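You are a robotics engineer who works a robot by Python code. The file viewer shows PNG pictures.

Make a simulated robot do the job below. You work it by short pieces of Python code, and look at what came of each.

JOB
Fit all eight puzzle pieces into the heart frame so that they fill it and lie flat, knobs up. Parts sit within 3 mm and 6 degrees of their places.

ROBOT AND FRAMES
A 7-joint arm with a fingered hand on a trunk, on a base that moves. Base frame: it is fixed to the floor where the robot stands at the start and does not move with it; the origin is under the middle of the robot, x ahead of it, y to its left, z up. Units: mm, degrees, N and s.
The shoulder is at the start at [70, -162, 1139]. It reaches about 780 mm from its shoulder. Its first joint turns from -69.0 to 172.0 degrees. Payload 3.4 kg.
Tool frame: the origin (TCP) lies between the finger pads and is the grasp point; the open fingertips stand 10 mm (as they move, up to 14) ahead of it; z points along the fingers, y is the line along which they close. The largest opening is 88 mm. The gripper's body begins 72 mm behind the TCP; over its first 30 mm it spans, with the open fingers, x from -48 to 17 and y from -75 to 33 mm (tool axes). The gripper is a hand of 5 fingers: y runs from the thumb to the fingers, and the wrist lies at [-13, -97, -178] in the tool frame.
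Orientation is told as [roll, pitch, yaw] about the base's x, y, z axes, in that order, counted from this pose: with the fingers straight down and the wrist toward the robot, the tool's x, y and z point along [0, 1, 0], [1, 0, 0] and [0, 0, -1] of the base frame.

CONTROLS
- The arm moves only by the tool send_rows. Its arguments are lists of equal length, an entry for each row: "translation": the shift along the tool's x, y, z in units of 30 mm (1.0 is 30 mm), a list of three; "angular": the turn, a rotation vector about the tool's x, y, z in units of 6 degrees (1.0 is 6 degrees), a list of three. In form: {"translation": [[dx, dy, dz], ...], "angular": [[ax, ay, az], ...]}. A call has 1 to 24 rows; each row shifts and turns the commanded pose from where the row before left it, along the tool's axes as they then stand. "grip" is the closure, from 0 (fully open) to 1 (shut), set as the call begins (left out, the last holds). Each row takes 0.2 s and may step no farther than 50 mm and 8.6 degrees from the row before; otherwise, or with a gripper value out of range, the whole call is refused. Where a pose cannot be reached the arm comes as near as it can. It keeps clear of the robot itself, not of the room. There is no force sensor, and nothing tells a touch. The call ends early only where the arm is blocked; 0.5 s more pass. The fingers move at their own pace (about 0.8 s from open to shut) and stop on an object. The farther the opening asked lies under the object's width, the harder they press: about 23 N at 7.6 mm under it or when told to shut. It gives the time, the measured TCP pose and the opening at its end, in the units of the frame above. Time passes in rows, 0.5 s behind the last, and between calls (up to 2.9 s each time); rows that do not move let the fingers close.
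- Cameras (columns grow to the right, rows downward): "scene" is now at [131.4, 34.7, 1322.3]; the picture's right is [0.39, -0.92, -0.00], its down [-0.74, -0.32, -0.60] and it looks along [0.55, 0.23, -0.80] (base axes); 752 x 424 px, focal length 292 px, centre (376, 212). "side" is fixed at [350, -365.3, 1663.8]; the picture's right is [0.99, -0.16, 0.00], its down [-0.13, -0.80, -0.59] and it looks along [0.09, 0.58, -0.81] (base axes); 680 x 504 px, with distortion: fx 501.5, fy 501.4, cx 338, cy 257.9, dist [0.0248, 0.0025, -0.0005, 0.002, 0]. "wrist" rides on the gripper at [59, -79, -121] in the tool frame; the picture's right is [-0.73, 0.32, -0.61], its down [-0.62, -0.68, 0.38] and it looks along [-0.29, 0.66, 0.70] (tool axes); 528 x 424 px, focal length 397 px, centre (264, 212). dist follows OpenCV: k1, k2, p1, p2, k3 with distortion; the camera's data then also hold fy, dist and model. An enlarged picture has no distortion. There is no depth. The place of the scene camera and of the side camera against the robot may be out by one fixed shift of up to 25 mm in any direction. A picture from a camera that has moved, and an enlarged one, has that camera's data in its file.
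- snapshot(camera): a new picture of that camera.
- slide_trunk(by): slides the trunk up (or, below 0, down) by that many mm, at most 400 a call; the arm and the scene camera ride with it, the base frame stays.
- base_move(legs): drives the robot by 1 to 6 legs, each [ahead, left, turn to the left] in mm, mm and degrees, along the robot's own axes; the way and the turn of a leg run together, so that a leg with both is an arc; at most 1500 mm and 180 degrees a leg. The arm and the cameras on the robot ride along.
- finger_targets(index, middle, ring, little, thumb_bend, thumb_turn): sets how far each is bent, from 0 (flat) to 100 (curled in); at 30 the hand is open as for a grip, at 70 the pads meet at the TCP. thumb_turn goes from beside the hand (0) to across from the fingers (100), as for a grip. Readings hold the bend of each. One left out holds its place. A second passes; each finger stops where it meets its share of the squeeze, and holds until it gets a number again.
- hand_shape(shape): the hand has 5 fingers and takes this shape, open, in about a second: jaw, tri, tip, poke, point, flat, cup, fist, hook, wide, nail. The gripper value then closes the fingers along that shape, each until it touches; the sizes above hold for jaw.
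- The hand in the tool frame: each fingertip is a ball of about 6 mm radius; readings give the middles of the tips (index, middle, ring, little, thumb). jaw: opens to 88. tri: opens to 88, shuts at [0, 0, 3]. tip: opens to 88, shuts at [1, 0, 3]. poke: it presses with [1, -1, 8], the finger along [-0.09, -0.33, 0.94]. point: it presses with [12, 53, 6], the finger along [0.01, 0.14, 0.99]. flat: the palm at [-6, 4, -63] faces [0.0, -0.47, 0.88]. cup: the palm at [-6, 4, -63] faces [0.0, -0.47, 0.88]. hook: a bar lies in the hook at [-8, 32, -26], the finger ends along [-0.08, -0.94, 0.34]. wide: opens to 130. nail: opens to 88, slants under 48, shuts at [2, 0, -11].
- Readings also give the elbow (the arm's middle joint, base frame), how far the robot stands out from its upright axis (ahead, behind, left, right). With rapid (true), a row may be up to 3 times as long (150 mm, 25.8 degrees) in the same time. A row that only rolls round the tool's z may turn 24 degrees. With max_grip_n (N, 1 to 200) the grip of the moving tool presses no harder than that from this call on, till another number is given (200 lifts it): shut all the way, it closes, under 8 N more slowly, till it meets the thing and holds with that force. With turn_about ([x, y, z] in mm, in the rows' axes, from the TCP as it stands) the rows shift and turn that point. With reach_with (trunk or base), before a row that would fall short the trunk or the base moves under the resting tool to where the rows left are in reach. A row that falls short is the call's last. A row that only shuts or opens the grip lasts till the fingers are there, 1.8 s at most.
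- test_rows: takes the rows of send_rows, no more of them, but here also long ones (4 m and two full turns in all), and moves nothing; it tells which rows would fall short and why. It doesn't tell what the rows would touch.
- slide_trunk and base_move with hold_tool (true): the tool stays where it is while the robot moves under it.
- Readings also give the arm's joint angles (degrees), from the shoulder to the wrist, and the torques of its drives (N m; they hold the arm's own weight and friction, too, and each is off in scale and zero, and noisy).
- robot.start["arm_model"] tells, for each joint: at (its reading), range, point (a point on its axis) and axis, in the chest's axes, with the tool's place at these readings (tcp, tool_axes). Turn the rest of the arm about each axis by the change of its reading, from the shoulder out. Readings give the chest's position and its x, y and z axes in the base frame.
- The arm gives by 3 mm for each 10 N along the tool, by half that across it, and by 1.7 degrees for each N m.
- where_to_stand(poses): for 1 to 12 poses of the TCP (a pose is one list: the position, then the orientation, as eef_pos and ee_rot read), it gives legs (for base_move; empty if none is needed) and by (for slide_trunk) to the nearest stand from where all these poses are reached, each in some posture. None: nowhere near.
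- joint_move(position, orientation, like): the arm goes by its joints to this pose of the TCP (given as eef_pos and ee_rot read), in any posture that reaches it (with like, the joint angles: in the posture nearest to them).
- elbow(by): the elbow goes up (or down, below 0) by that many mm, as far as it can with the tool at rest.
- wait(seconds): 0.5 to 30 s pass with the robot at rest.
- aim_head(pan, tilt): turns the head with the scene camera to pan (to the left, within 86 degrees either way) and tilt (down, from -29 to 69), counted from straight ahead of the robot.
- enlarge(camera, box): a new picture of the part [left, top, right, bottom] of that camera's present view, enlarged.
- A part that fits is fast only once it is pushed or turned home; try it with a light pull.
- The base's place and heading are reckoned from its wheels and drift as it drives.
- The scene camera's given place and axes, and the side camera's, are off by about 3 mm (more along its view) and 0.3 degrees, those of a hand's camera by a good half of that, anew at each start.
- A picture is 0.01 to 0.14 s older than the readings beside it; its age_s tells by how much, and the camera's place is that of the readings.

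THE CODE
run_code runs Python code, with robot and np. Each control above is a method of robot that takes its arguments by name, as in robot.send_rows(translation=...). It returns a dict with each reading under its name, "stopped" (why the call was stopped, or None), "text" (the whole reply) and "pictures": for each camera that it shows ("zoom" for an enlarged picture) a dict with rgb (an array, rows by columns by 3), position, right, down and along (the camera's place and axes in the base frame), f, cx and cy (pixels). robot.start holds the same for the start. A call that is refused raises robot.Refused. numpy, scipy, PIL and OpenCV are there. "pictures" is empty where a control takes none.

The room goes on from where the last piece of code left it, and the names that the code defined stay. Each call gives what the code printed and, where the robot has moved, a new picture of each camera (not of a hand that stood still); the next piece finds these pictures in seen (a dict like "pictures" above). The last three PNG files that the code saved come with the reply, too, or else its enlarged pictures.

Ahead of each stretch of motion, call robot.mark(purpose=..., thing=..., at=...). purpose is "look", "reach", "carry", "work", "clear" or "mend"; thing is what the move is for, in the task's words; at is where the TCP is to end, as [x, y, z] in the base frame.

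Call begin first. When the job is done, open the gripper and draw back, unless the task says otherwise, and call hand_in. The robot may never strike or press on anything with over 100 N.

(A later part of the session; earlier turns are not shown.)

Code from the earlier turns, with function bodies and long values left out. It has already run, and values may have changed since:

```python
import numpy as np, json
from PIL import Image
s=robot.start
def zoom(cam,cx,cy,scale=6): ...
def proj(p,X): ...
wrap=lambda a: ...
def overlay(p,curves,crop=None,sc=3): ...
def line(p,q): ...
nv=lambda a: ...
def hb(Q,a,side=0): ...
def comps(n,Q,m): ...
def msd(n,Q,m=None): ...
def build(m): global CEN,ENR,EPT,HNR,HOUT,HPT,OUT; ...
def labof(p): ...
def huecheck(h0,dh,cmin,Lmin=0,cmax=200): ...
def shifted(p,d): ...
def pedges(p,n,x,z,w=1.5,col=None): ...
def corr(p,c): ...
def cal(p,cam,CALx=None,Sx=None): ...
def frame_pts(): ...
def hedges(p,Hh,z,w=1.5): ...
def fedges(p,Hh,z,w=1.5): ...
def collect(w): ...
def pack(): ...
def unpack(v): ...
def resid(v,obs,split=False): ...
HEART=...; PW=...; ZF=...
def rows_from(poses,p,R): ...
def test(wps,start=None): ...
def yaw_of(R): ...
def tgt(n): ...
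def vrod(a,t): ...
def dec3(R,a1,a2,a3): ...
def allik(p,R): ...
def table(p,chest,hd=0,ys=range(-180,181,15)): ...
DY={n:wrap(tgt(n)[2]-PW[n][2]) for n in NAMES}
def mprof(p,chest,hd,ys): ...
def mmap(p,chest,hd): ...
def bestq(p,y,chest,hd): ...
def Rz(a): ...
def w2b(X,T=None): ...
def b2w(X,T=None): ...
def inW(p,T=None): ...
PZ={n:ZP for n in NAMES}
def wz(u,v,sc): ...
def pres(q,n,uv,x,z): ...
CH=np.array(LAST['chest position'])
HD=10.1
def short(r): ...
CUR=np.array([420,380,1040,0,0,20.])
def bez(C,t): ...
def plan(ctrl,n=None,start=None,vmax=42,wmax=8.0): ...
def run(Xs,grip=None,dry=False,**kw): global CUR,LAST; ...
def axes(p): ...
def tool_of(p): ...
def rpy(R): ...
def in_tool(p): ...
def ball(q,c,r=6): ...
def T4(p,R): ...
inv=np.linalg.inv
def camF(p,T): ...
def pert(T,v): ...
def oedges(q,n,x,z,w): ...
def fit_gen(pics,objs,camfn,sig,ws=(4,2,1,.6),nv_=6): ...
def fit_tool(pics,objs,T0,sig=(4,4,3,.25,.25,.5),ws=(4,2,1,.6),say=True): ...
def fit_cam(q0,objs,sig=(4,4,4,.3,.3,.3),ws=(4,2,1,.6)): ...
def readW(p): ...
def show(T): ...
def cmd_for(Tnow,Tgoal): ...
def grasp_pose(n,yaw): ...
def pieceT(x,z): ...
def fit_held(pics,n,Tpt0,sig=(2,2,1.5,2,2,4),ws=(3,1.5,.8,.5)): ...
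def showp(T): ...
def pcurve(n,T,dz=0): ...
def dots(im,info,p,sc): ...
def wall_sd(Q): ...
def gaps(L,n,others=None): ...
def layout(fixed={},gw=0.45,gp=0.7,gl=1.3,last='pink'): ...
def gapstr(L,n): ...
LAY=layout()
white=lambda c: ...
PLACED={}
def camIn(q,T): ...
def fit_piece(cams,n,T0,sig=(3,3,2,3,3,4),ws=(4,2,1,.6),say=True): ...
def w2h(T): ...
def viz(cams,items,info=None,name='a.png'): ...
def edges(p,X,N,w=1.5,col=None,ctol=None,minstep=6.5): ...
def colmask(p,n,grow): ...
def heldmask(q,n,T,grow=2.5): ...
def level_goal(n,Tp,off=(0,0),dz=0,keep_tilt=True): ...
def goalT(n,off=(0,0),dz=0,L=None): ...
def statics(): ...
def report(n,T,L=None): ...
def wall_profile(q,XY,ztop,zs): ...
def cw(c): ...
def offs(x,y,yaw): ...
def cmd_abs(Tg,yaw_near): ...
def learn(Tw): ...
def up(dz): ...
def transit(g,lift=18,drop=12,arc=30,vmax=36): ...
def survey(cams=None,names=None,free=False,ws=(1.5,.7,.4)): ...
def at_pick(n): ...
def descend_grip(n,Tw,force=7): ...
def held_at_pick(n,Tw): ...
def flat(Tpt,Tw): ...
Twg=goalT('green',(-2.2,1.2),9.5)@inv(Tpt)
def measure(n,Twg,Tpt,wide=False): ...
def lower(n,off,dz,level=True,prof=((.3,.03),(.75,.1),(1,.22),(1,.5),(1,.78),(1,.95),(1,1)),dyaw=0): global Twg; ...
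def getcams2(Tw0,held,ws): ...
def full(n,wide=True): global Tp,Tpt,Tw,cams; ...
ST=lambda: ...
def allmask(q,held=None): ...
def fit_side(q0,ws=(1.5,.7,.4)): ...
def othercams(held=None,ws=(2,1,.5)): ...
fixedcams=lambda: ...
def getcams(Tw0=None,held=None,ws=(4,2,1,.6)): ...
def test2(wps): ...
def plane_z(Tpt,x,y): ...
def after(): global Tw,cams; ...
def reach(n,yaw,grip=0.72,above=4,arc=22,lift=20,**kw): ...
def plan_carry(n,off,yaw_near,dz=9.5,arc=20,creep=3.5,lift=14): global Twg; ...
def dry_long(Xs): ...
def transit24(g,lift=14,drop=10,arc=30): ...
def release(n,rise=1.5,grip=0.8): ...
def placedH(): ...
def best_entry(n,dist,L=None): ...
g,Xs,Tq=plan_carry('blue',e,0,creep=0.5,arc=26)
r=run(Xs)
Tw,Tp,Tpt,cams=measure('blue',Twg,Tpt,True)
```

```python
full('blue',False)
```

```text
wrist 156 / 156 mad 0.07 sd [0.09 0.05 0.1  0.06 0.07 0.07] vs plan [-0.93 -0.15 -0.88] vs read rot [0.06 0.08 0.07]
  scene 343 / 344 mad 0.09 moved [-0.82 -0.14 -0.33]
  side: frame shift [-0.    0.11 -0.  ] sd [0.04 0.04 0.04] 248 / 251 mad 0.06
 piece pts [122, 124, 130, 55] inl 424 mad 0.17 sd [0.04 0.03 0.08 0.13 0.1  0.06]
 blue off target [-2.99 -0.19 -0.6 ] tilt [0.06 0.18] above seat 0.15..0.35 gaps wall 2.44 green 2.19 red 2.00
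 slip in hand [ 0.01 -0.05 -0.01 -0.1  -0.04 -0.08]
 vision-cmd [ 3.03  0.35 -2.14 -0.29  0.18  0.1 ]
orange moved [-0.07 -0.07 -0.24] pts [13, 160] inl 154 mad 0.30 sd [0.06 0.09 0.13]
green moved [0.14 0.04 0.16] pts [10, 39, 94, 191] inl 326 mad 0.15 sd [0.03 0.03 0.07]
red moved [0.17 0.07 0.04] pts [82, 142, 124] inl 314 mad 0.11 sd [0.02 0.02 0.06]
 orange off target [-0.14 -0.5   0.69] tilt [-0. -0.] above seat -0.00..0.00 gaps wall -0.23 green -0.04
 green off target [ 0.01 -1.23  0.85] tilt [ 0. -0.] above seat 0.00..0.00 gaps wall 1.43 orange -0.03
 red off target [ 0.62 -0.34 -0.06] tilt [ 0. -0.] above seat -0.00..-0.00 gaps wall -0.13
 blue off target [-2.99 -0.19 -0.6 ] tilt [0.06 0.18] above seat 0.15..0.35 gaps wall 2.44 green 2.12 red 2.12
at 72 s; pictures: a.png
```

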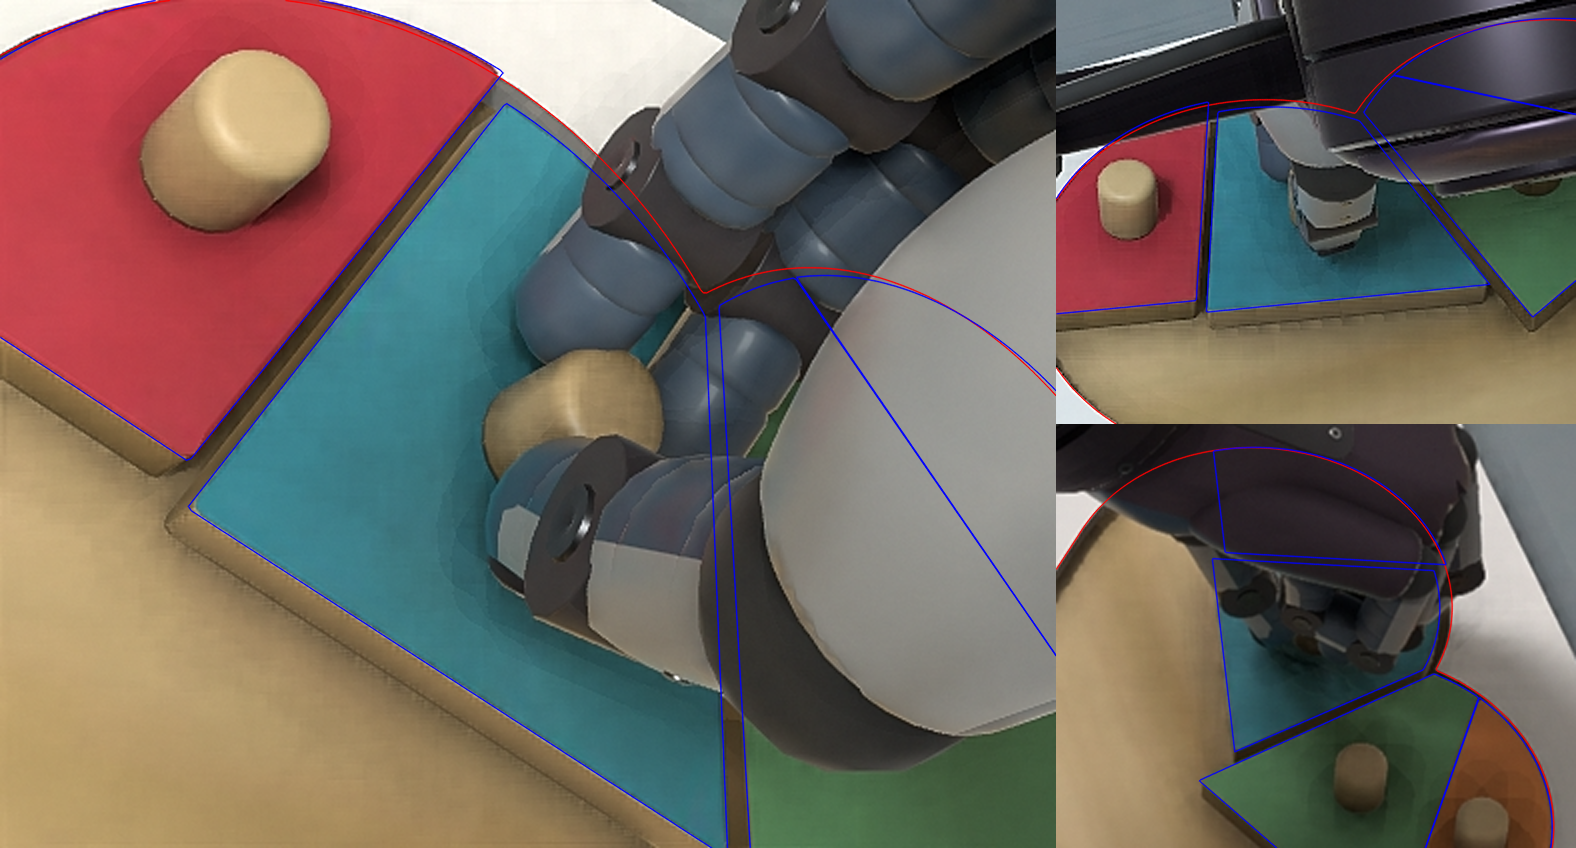

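```python
lower('blue',(0.35,0.0),0.5,level=False,prof=((.35,1),(.75,1),(.95,1),(1,1)),dyaw=-0.1)
```

```text
move [ 3.29  0.71  0.27 -0.    0.    0.5 ]
cmd [497.11 214.88 855.25   1.21  -2.87  -5.28] got [497.3, 214.4, 856.8] [1.0, -2.7, -5.2] w 5.3 t 72.8 stop None
[83.0, 53.3, -105.2, 119.5, 34.2, -73.4, 96.4] [[6.6, 8.4, 4.2], [-7.1, 5.2, 3.3], [-22.2, -3.5, -54.2], [-31.3, -5.0, -58.3], [-0.1, -10.5, 1.9]]
at 73 s; pictures: scene, wrist, side
```

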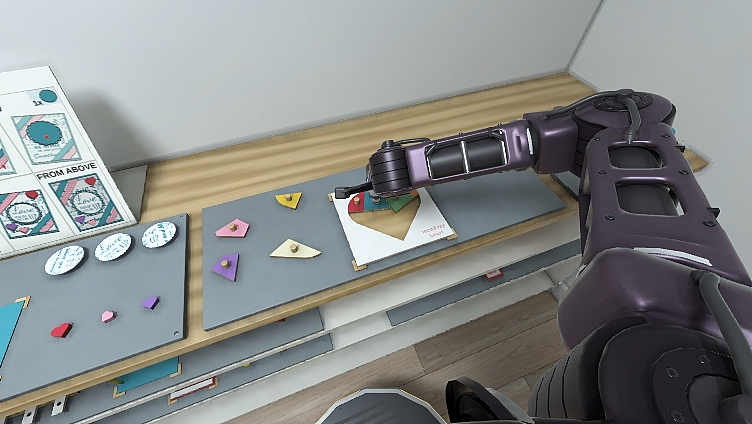

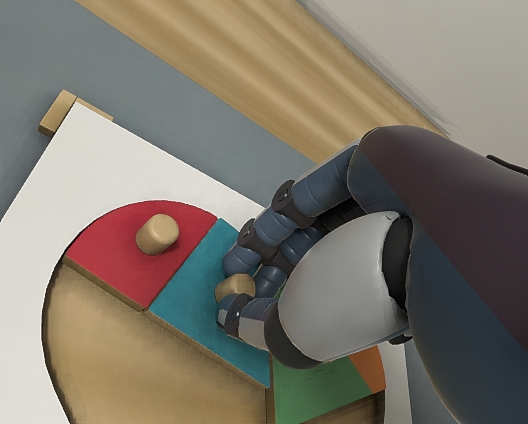

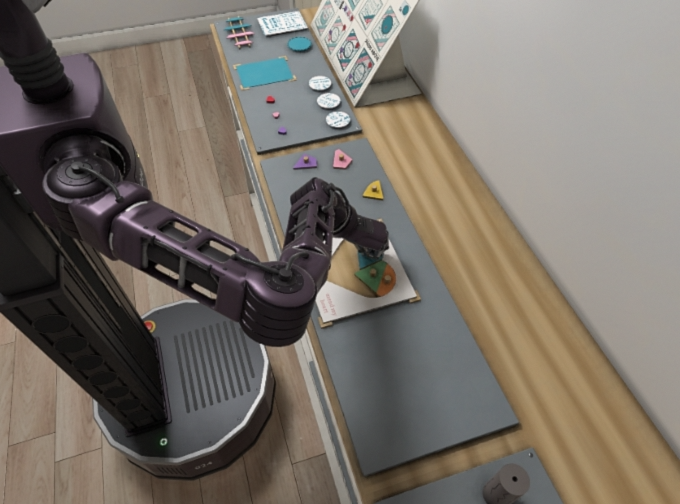

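```python
full('blue',False); print(showp(Tpt),plane_z(Tpt,0,-16))
```

```text
wrist 152 / 152 mad 0.07 sd [0.1  0.05 0.11 0.06 0.08 0.07] vs plan [-0.11  0.61  0.61] vs read rot [0.04 0.1  0.03]
  scene 347 / 347 mad 0.09 moved [-0.89 -0.04 -0.34]
  side: frame shift [ 0.01  0.1  -0.01] sd [0.04 0.04 0.04] 233 / 235 mad 0.06
 piece pts [121, 124, 132, 57] inl 428 mad 0.22 sd [0.05 0.03 0.09 0.16 0.1  0.07]
 blue off target [ 0.35  0.76 -0.13] tilt [0.09 0.33] above seat 1.01..1.36 gaps wall 0.19 green 2.55 red -0.22
 slip in hand [ 0.13 -0.   -0.03 -0.2  -0.04  0.07]
 vision-cmd [ 2.91  0.96 -1.53 -0.25  0.2   0.13]
orange moved [0.   0.03 0.01] pts [22, 159] inl 166 mad 0.31 sd [0.06 0.09 0.12]
green moved [-0.02 -0.02  0.04] pts [10, 28, 112, 191] inl 334 mad 0.12 sd [0.03 0.03 0.08]
red moved [-0.04 -0.    0.08] pts [109, 142, 142] inl 330 mad 0.17 sd [0.02 0.02 0.06]
 orange off target [-0.13 -0.47  0.7 ] tilt [-0. -0.] above seat -0.00..0.00 gaps wall -0.21 green -0.06
 green off target [-0.01 -1.24  0.88] tilt [ 0. -0.] above seat 0.00..0.01 gaps wall 1.45 orange -0.05
 red off target [ 0.59 -0.34  0.02] tilt [-0.  0.] above seat 0.00..0.00 gaps wall -0.13
 blue off target [ 0.35  0.76 -0.13] tilt [0.09 0.33] above seat 1.01..1.36 gaps wall 0.19 green 2.54 red -0.19
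[  1.99  -1.77  11.84 179.43  -2.97  75.43] 11.118627083147723
at 73 s; pictures: a.png
```

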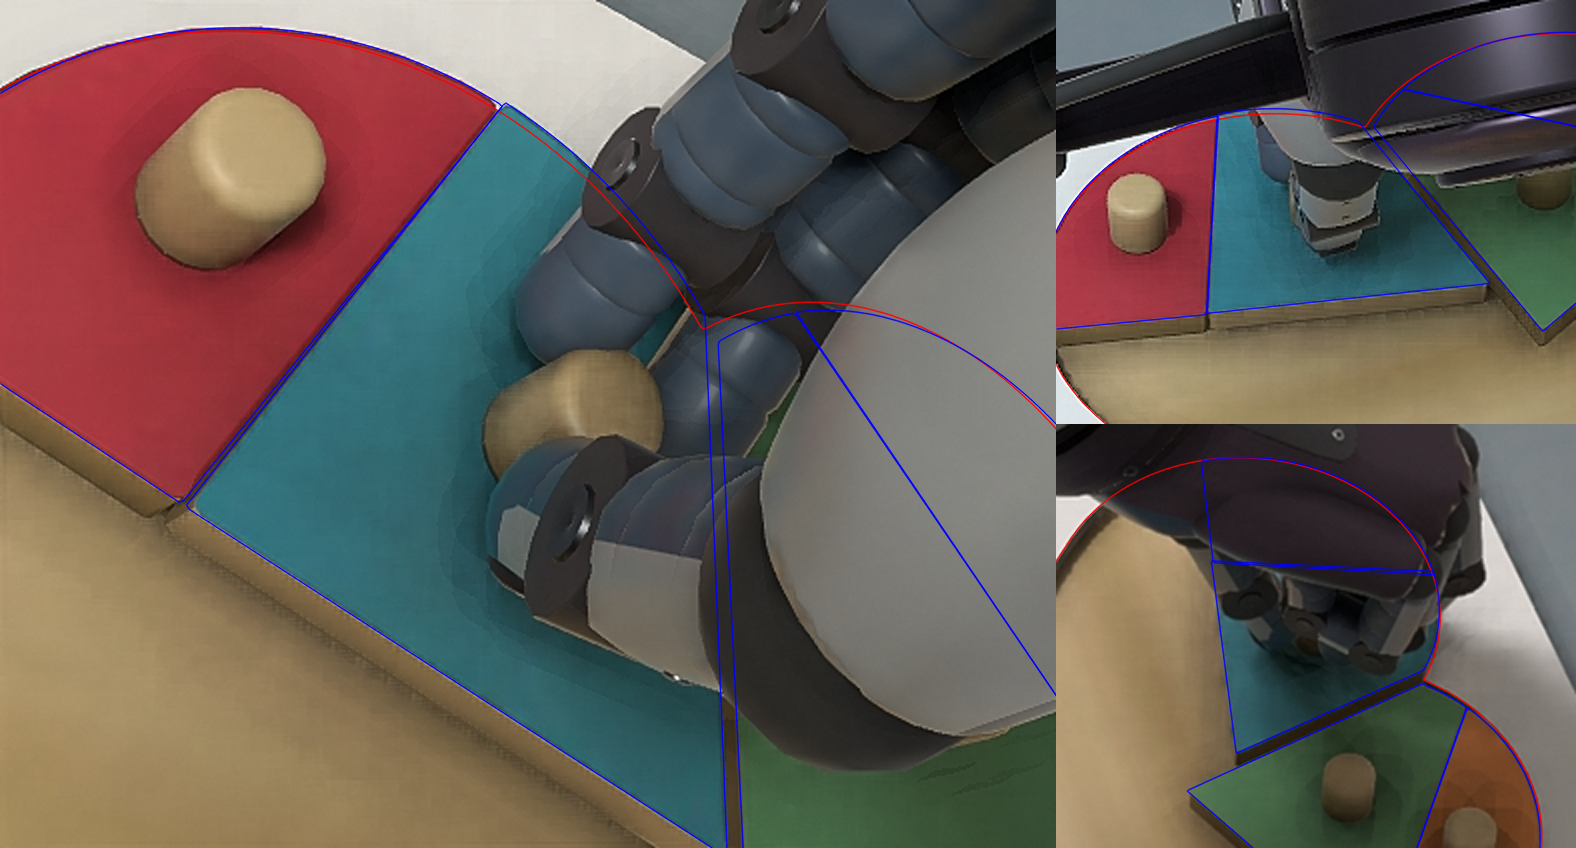

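```python
PLACED['blue']=np.r_[Tp[:2,3],showp(Tp)[5]]
run([CUR+up(-0.9)]); Tw[2,3]-=0.9
release('blue')
```

```text
cmd [497.11 214.88 854.35   1.21  -2.87  -5.28] got [498.1, 214.7, 854.9] [1.0, -2.7, -5.2] w 5.2 t 73.5 stop None
cmd [497.11 214.88 855.85   1.21  -2.87  -5.28] got [497.6, 215.3, 855.5] [1.0, -2.7, -5.2] w 18.9 t 74.9 stop None
[[6.9, 15.1, 3.7], [-7.4, 15.4, 2.5], [-21.0, -5.3, -48.0], [-31.3, -7.8, -53.1], [0.3, -15.0, 1.8]]
at 75 s; pictures: scene, wrist, side
```

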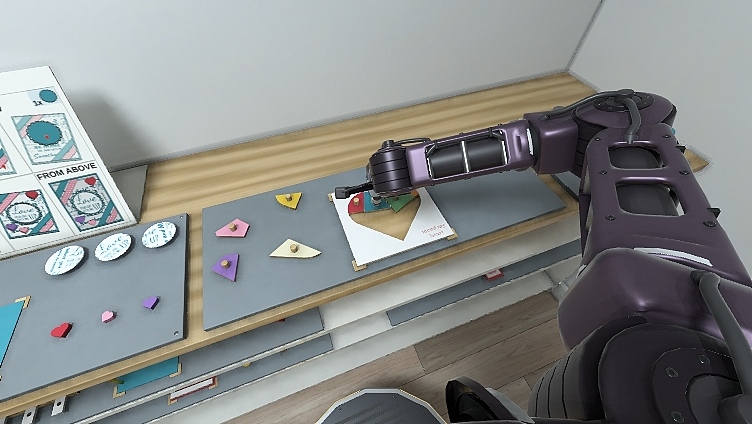

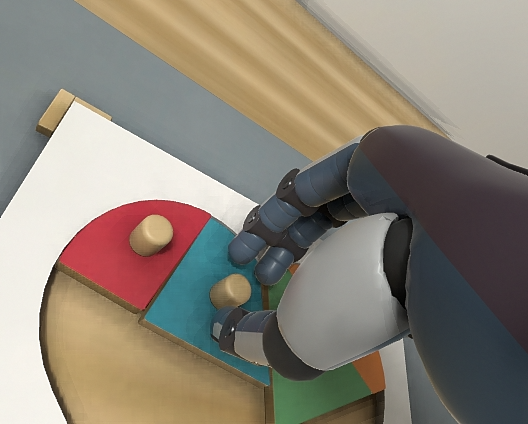

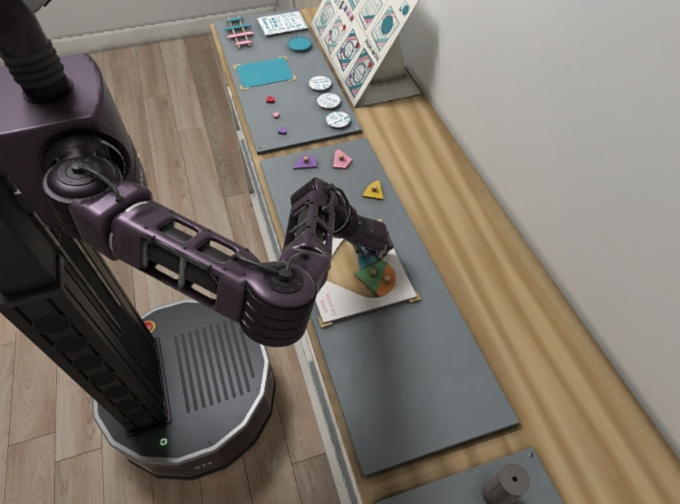

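```python
after()
for n,ys in(('cream',(-20,0,20)),('yellow',(30,50,70))):
  t=w2b([*tgt(n)[:2],850]); a=w2b([*PW[n][:2],847])
  for y in ys:
    d=DY[n]
    print(n,y,round(y+d),bestq([*a[:2],850],y,CH,HD)[0].round(),bestq([*t[:2],853],y+d,CH,HD)[0].round(),test2([(*CUR[:2],885,CUR[5]),(*a[:2],885,y),(*a[:2],849,y),(*a[:2],880,y),(*t[:2],885,y+d+4),(*t[:2],850,y+d+4)]))
```

```text
wrist 150 / 150 mad 0.06 sd [0.1  0.05 0.11 0.06 0.07 0.07] vs plan [ 0.32 -0.51 -0.74] vs read rot [0.03 0.08 0.04]
  scene 348 / 348 mad 0.09 moved [-0.81 -0.06 -0.32]
  side: frame shift [0.03 0.1  0.  ] sd [0.04 0.04 0.04] 222 / 223 mad 0.05
orange moved [-0.01 -0.01 -0.02] pts [7, 6, 22, 159] inl 175 mad 0.31 sd [0.05 0.07 0.11]
green moved [-0.01 -0.01 -0.07] pts [20, 37, 116, 191] inl 358 mad 0.14 sd [0.03 0.03 0.06]
red moved [-1.5   1.34  2.77] pts [105, 142, 142] inl 364 mad 0.16 sd [0.02 0.02 0.06]
blue moved [-0.85  0.77  4.41] pts [130, 125, 142, 69] inl 429 mad 0.17 sd [0.01 0.02 0.04]
 orange off target [-0.14 -0.49  0.67] tilt [-0. -0.] above seat -0.00..0.00 gaps wall -0.21 green -0.02
 green off target [-0.03 -1.25  0.81] tilt [ 0. -0.] above seat 0.01..0.01 gaps wall 1.48 orange -0.01 blue 1.23
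 red off target [-0.69  1.21  2.79] tilt [-0.  0.] above seat -0.00..-0.00 gaps wall 0.01 blue -0.27
 blue off target [-0.36  1.65  4.28] tilt [-0.  0.] above seat 0.00..0.00 gaps wall 1.99 green 1.43 red -0.32
cream -20 49 9.0 30.0 every row is in reach
cream 0 69 12.0 39.0 every row is in reach
cream 20 89 17.0 32.0 every row is in reach
yellow 30 27 34.0 22.0 every row is in reach
yellow 50 47 42.0 27.0 every row is in reach
yellow 70 67 44.0 35.0 every row is in reach
at 75 s; pictures: scene, wrist, side, a.png
```

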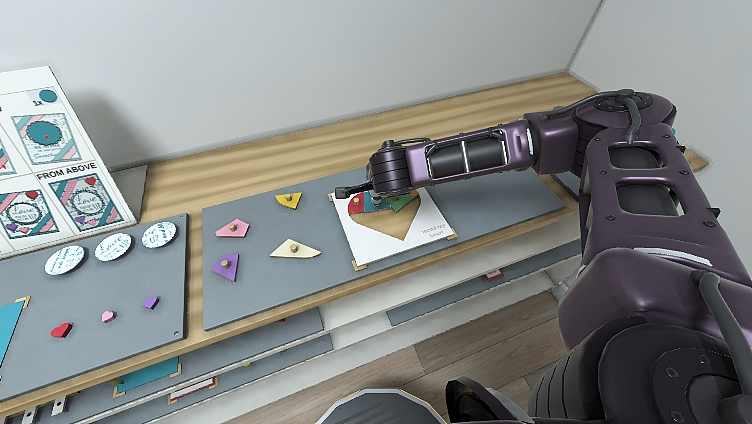

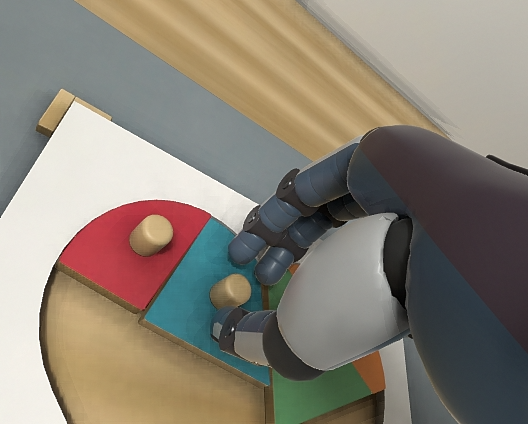

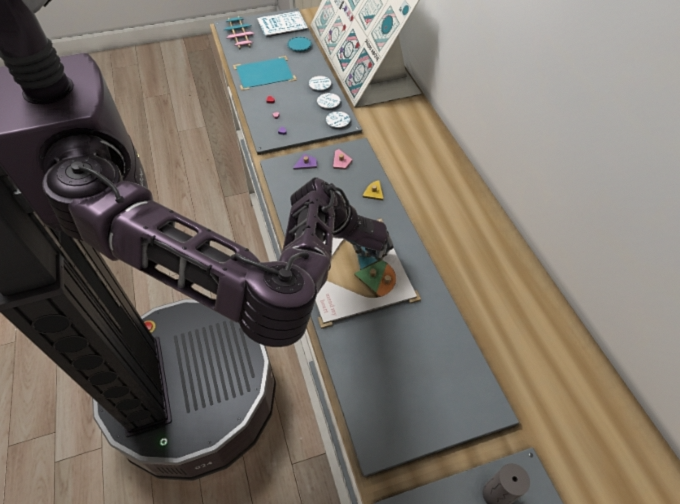

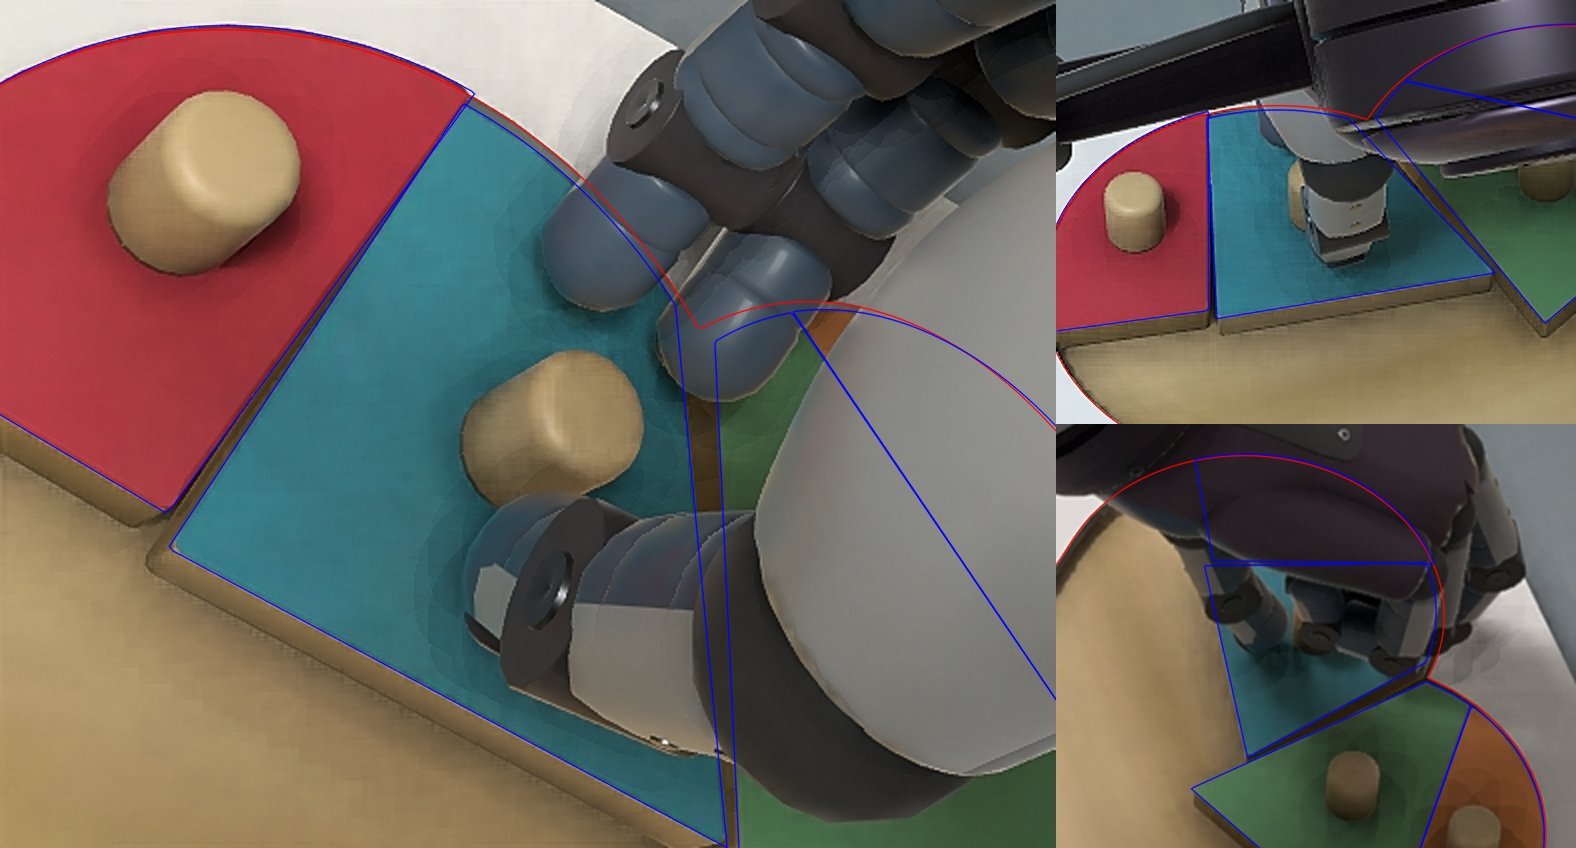

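```python
reach('cream',8,arc=24)
```

```text
[413.73 390.62 854.13   0.12  -0.08   7.75]
15 top z 888.8620679641868
every row is in reach
cmd [413.73 390.62 854.13   0.12  -0.08   7.75] got [414.4, 390.3, 853.4] [0.1, -0.2, 7.8] w 25.1 t 78.2 stop None
[[7.2, 18.2, 3.7], [-7.3, 17.5, 3.1], [-21.3, -5.1, -45.5], [-30.5, -6.5, -52.4], [-0.6, -18.8, 2.5]] [101.8, 14.7, -127.3, 120.4, 44.5, -71.5, 124.4]
at 78 s; pictures: scene, wrist, side
```

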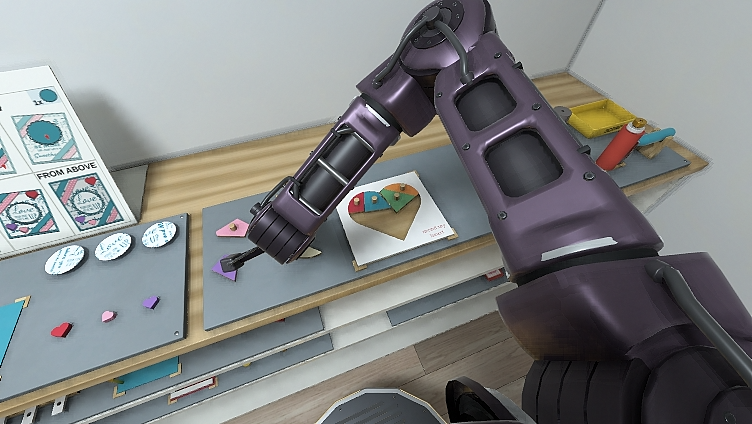

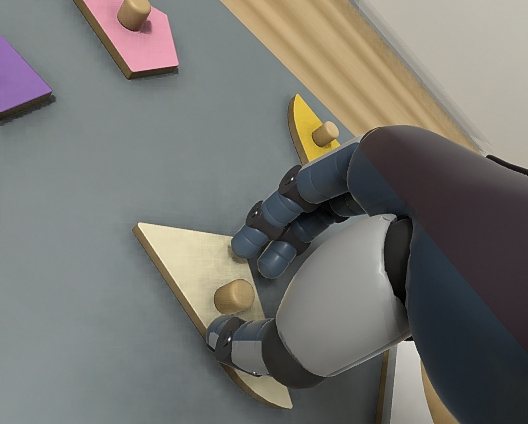

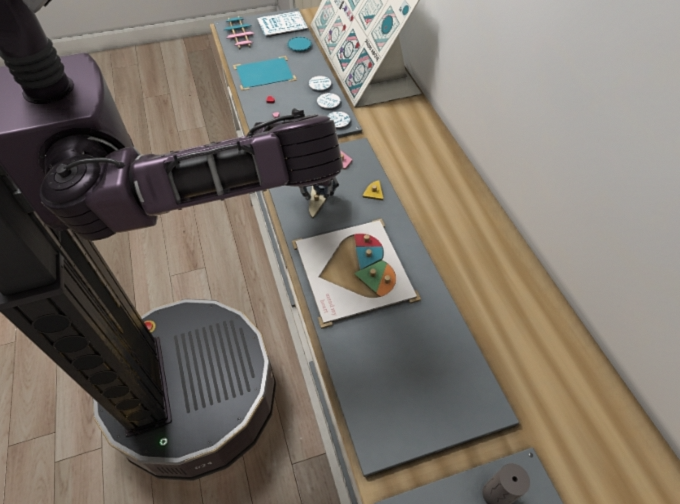

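```python
Tw=at_pick('cream'); learn(Tw)
cs,Ts=survey()
```

```text
fit ['cream', 'frame'] d [ 1.97  0.46 -1.33  0.05 -0.04 -0.09] sd [0.1  0.06 0.18 0.14 0.12 0.09] n 139 / 139 mad 0.06
knob foot in tool [ 0.   -2.32 14.65] tool [412.85 393.87 851.43   0.07  -0.38   7.96]
 vision-cmd [ 2.82  1.17 -2.7  -0.05 -0.3   0.03]
  scene 419 / 421 mad 0.07 moved [-0.53 -0.11  0.05]
  side: frame shift [0.   0.12 0.03] sd [0.03 0.03 0.03] 495 / 495 mad 0.08
orange moved [ 0.09  0.13 -0.13] pts [155, 166] inl 302 mad 0.37 sd [0.06 0.09 0.11]
green moved [ 0.    0.   -0.06] pts [186, 191] inl 372 mad 0.14 sd [0.03 0.03 0.07]
red moved [-0.11 -0.11  0.25] pts [142, 131] inl 249 mad 0.14 sd [0.05 0.05 0.14]
blue moved [-0.12 -0.09 -0.05] pts [175, 175] inl 303 mad 0.17 sd [0.04 0.04 0.1 ]
 orange off target [-0.03 -0.37  0.54] tilt [ 0. -0.] above seat -0.00..0.00 gaps wall -0.04 green -0.04
 green off target [-0.02 -1.25  0.75] tilt [-0. -0.] above seat 0.01..0.01 gaps wall 1.47 orange -0.04 blue 1.21
 red off target [-0.81  1.12  3.04] tilt [-0. -0.] above seat 0.00..0.00 gaps wall 0.10 blue -0.14
 blue off target [-0.5   1.58  4.23] tilt [-0. -0.] above seat 0.00..0.00 gaps wall 2.04 green 1.40 red -0.18
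at 78 s; pictures: b.png
```

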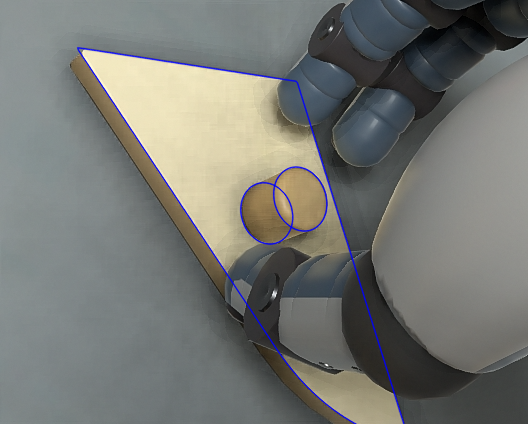

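```python
GP=np.array([0.1,0.3,12.0])
Tw=descend_grip('cream',Tw,force=7)
```

```text
corr [-2.57 -0.45 -2.67 -0.    0.    0.  ]
cmd [411.16 390.18 851.47   0.12  -0.08   7.75] got [411.1, 390.6, 851.8] [0.0, -0.3, 7.8] w 25.1 t 78.9 stop None
 fit ['cream', 'frame'] d [-0.44  0.39  0.92  0.03 -0.03  0.01] sd [0.11 0.06 0.19 0.14 0.13 0.1 ] n 141 / 142 mad 0.04
knob foot in tool [-0.35  0.67 12.92]
cmd [411.16 390.18 851.47   0.12  -0.08   7.75] got [410.9, 390.7, 851.8] [0.1, -0.3, 7.8] w 5.3 t 80.9 stop None
[[6.8, 4.6, 3.5], [-7.6, 5.9, 3.0], [-21.1, -5.6, -51.3], [-30.0, -7.1, -56.0], [0.9, -10.9, 2.4]]
at 81 s; pictures: scene, wrist, side, 422_zoom.png, 423_zoom.png
```

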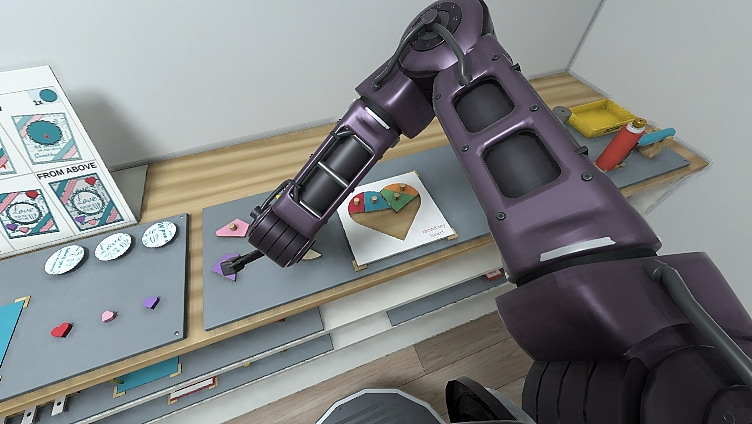

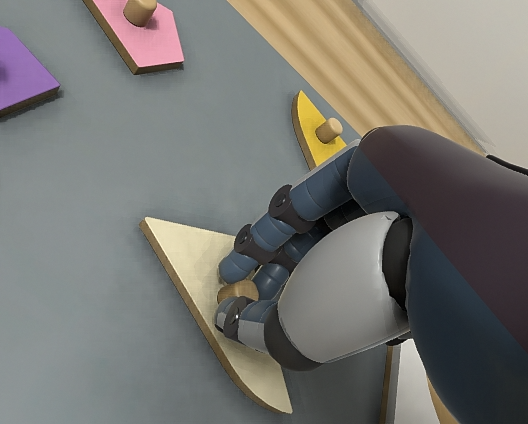

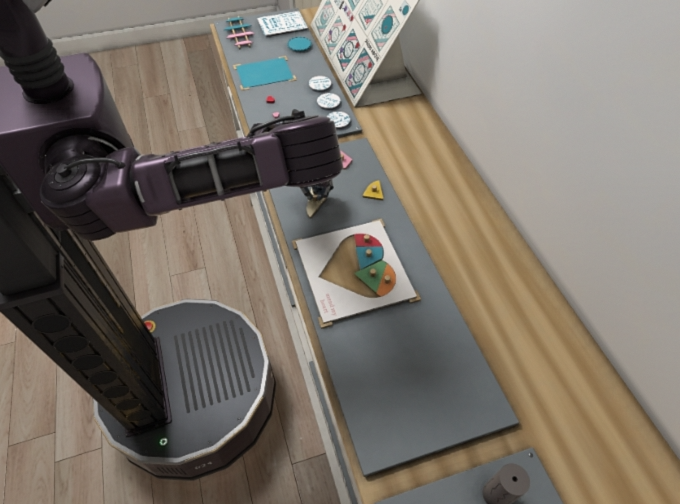

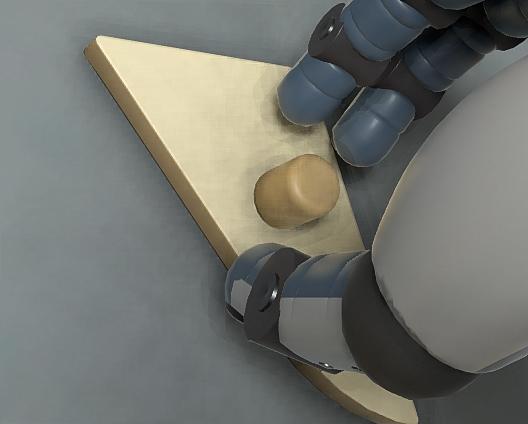

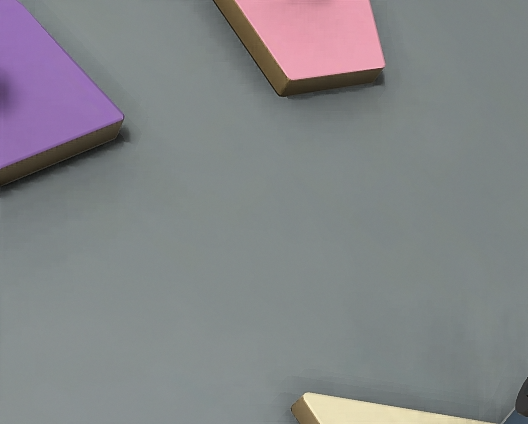

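```python
def held_at_pick(n,Tw):
    p1=wz(225,300,2.1); cams=[('wrist',camF(p1,Tw))]
    p0=robot.snapshot(camera='scene')['pictures']['scene']; q0=inW(cal(p0,'scene'))
    u,v=proj(q0,[HEART[0]+8,HEART[1],ZF]); p=zoom('scene',u,v,5); labof(p); qa=inW(cal(p,'scene')); qa['mask']=allmask(qa)
    vv,i=fit_gen([qa],ST(),lambda p,v:corr(p,v),(2,2,2,.15,.15,.15),(2,1,.5))
    if vv is not None and i['inl']>150:
        u,v=proj(q0,[*PW[n][:2],PZ[n]]); p=zoom('scene',u,v,6); labof(p); cams.append(('scene',corr(inW(cal(p,'scene')),vv)))
    u,v=proj(cal(s['pictures']['side'],'side'),[*PW[n][:2],PZ[n]]); p=zoom('side',u,v,6); labof(p); cams.append(('side',cal(p,'side')))
    best=None
    for a in(0,-4,4,-8,8):
        T,info=fit_piece(cams,n,pieceT(PW[n]+[0,0,a],PZ[n]+.4),sig=(1.5,1.5,.5,1,1,5),ws=(3,1.5,.7),say=False)
        if info and(best is None or info['inl']>best[1]['inl']+3): best=(T,info)
    T,info=best; print('held',showp(T)-[*PW[n][:2],PZ[n],0,0,wrap(PW[n][2])],[len(u) for _,_,u in info['ob']],'inl',info['inl'],'mad %.2f'%info['mad'],'sd',info['sd'])
    Image.fromarray(overlay(cams[0][1],[(pcurve(n,T),(0,0,255))],None,1)).save('b.png')
    return inv(Tw)@T
Tpt=held_at_pick('cream',Tw); print(showp(Tpt))
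Lh=placedH(); Lh['cream']=LAY['cream']; print('at target:',gapstr(Lh,'cream'))
e=best_entry('cream',5)
g,Xs,Tq=plan_carry('cream',e,75,creep=3,arc=26); print(dry_long(Xs))
```

```text
held [-3.25 -0.44  0.63 -0.24  0.81 -3.03] [123, 47, 58] inl 220 mad 0.10 sd [0.05 0.05 0.07 0.12 0.21 0.07]
[ -0.33  -2.61  12.26 179.34  -0.85 160.65]
at target: wall 0.40 orange 0.76 green -0.19
entry (np.float64(0.8375896808522975), array([-3.21,  3.83]), 0) wall 0.84 orange 2.12 green 1.15
[453.28 153.56 864.38  -0.68  -0.9   76.62]
18 [[411, 390, 854, 8], [411, 390, 859, 8], [412, 385, 867, 9], [415, 369, 874, 14], [419, 346, 880, 21], [423, 322, 884, 28], [428, 297, 887, 35], [432, 272, 889, 42], [437, 248, 889, 49], [441, 223, 889, 56], [445, 198, 888, 64], [449, 175, 885, 70], [452, 160, 881, 75], [453, 154, 874, 77], [453, 154, 870, 77], [453, 154, 867, 77], [453, 154, 865, 77], [453, 154, 864, 77]]
every row is in reach
at 81 s; pictures: scene, wrist, side, b.png
```

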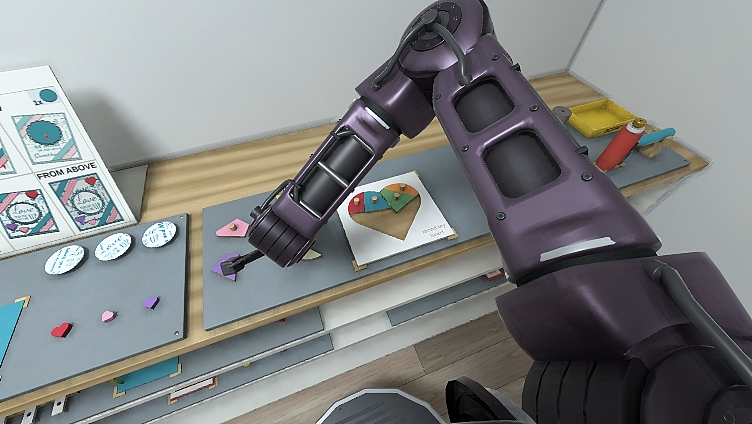

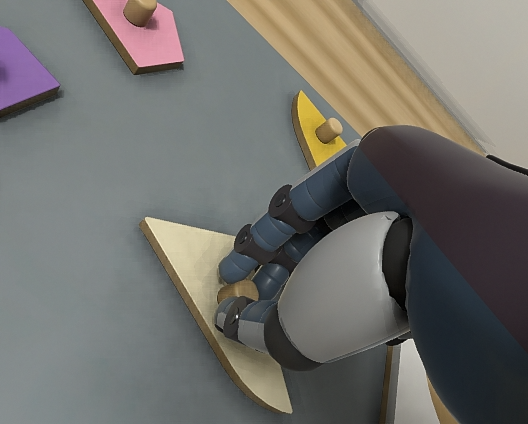

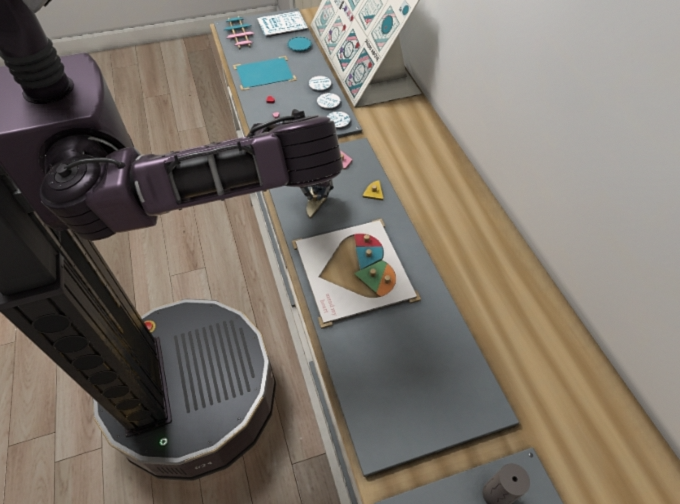

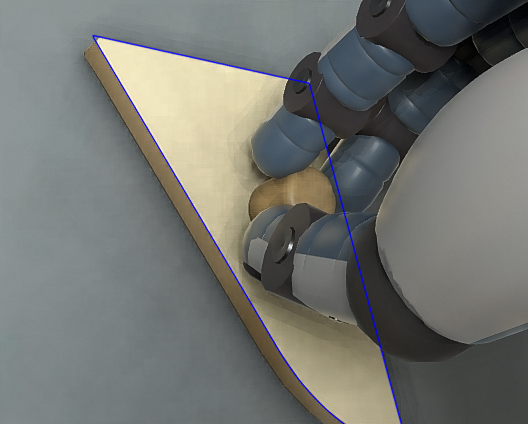

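```python
def best_entry(n,dist,L=None,dys=(-1,0,1)):
    Lh=placedH(); base=(L or LAY)[n]; best=None
    for a in np.arange(0,360,1.5):
        for dy in dys:
            Lh[n]=base+np.r_[dist*nv(a),dy]; m=min(d.min() for d in gaps(Lh,n).values())
            if best is None or m>best[0]+.005: best=(m,dist*nv(a),dy)
    Lh[n]=base+np.r_[best[1],best[2]]; print('entry',best,gapstr(Lh,n)); return best[1]
e=best_entry('cream',9,dys=(0,))
g,Xs,Tq=plan_carry('cream',e,75,creep=2,arc=26)
robot.mark(purpose='carry',thing='cream puzzle piece',at=(g[:3]-[0,0,9.5]).tolist())
r=run(Xs); print(r['fingertips'],r['joint angles']); Tpt=Tq
```

```text
entry (np.float64(1.6120451793340793), array([-5.29,  7.28]), 0) wall 1.81 orange 2.58 green 1.61
[450.69 156.64 864.38  -0.68  -0.89  77.62]
18 [[411, 390, 854, 8], [411, 390, 859, 8], [412, 385, 867, 9], [415, 370, 874, 14], [418, 347, 880, 21], [423, 323, 884, 28], [427, 298, 887, 35], [431, 274, 889, 43], [435, 250, 889, 50], [439, 225, 889, 57], [443, 201, 888, 64], [447, 178, 885, 71], [450, 163, 881, 76], [451, 157, 874, 78], [451, 157, 870, 78], [451, 157, 867, 78], [451, 157, 865, 78], [451, 157, 864, 78]]
cmd [450.69 156.64 864.38  -0.68  -0.89  77.62] got [451.9, 156.7, 865.4] [-0.4, -0.8, 77.5] w 4.8 t 84.7 stop None
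[[7.9, 3.6, 2.9], [-8.3, 5.9, 2.9], [-21.1, -3.0, -55.5], [-31.1, -4.5, -58.8], [-0.2, -10.2, 2.1]] [101.9, 69.1, -125.5, 105.1, 120.2, -36.6, -53.7]
at 85 s; pictures: scene, wrist, side
```

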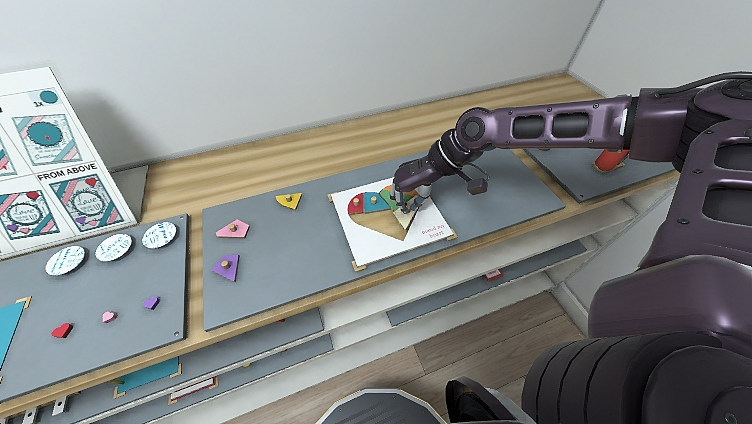

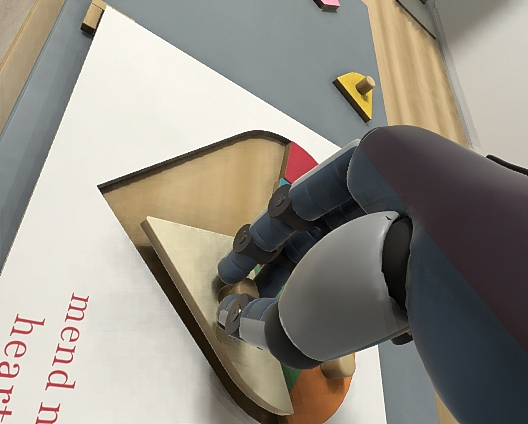

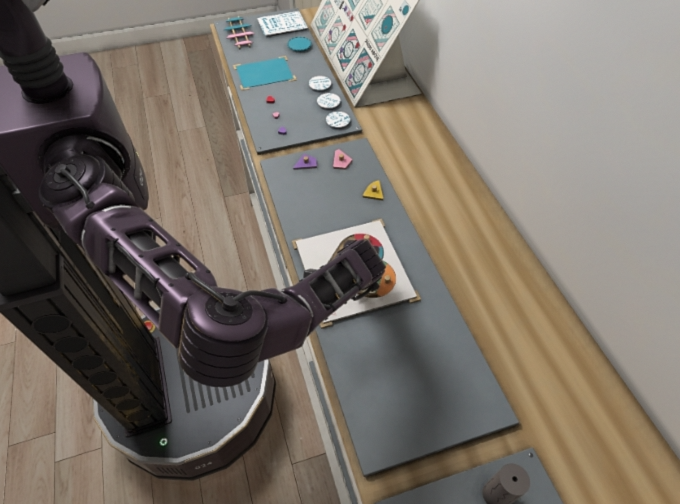

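```python
Tw,Tp,Tpt,cams=measure('cream',Twg,Tpt,True); print(e)
```

```text
wrist 381 / 381 mad 0.08 sd [0.04 0.07 0.1  0.03 0.05 0.03] vs plan [ 0.44 -0.7   0.81] vs read rot [ 0.07  0.14 -0.03]
  scene 351 / 351 mad 0.07 moved [-0.53 -0.02 -0.2 ]
  side: frame shift [-0.02  0.11  0.02] sd [0.04 0.04 0.03] 342 / 345 mad 0.07
 piece pts [88, 109, 103] inl 299 mad 0.06 sd [0.06 0.05 0.11 0.17 0.17 0.11]
 cream off target [-4.56  6.98 -3.04] tilt [0.44 2.38] above seat 8.57..11.03 gaps wall 1.31 green 0.26
 slip in hand [-0.25  0.6   0.47 -2.32 -0.43  2.87]
 vision-cmd [ 2.48  2.11 -1.08  0.32  0.07 -0.14]
[-5.29  7.28]
at 85 s; pictures: a.png
```

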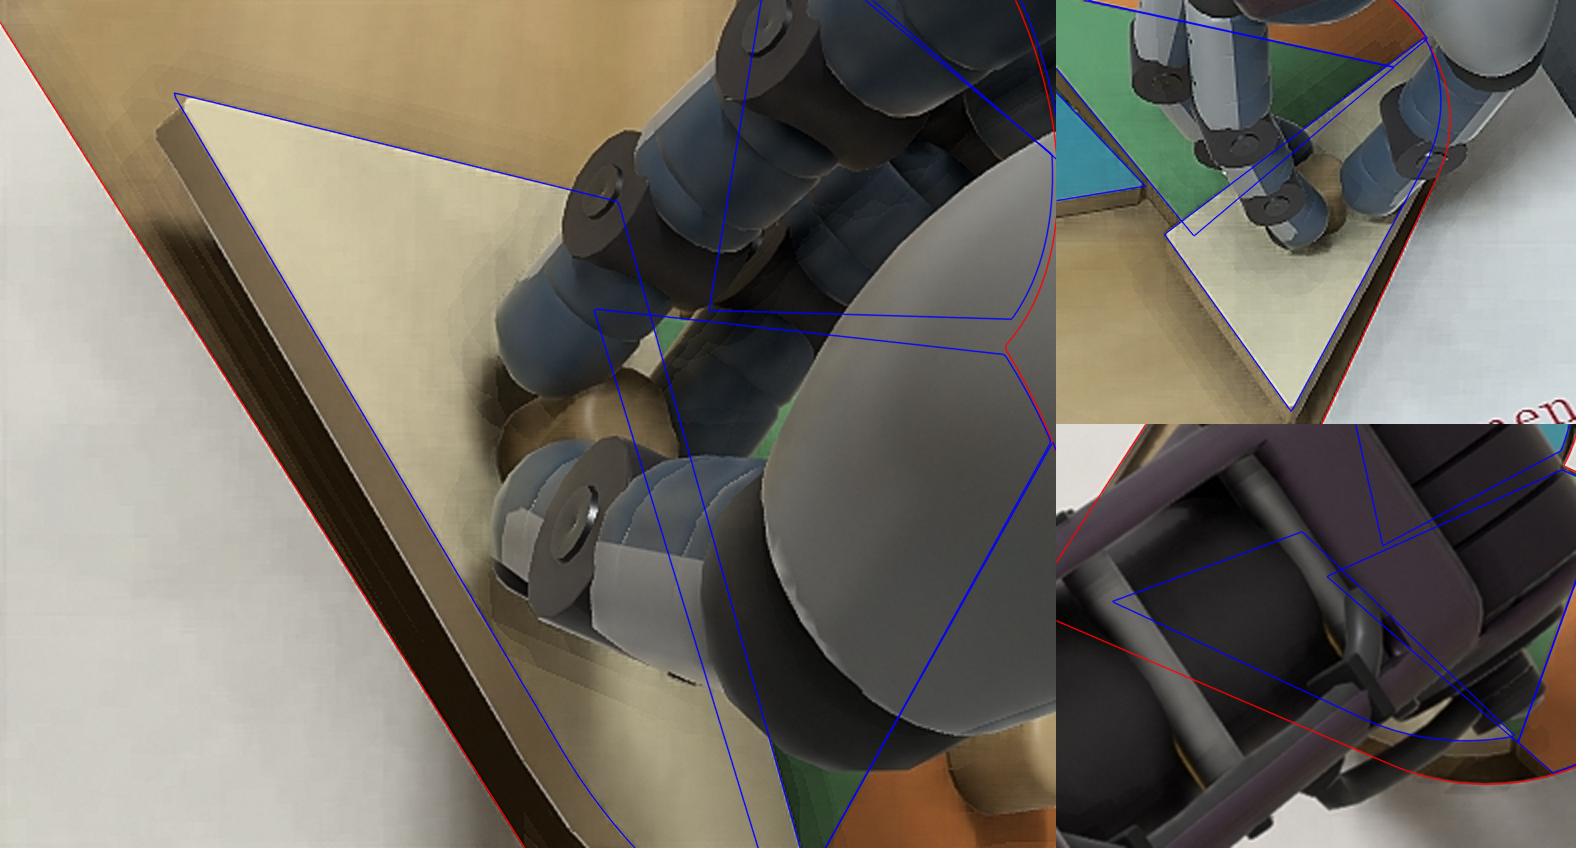

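```python
lower('cream',e,1.5)
```

```text
move [-0.94 -0.37 -8.28  0.08 -2.42  3.02]
cmd [449.75 156.27 856.1   -0.61  -3.31  80.63] got [449.4, 158.0, 856.9] [-0.6, -3.4, 80.5] w 4.8 t 86.2 stop None
[97.5, 69.7, -122.4, 103.1, 125.8, -37.0, -63.2] [[7.9, 3.6, 2.9], [-8.3, 5.9, 2.9], [-21.1, -3.0, -55.5], [-31.1, -4.5, -58.8], [-0.2, -10.2, 2.1]]
at 86 s; pictures: scene, wrist, side
```

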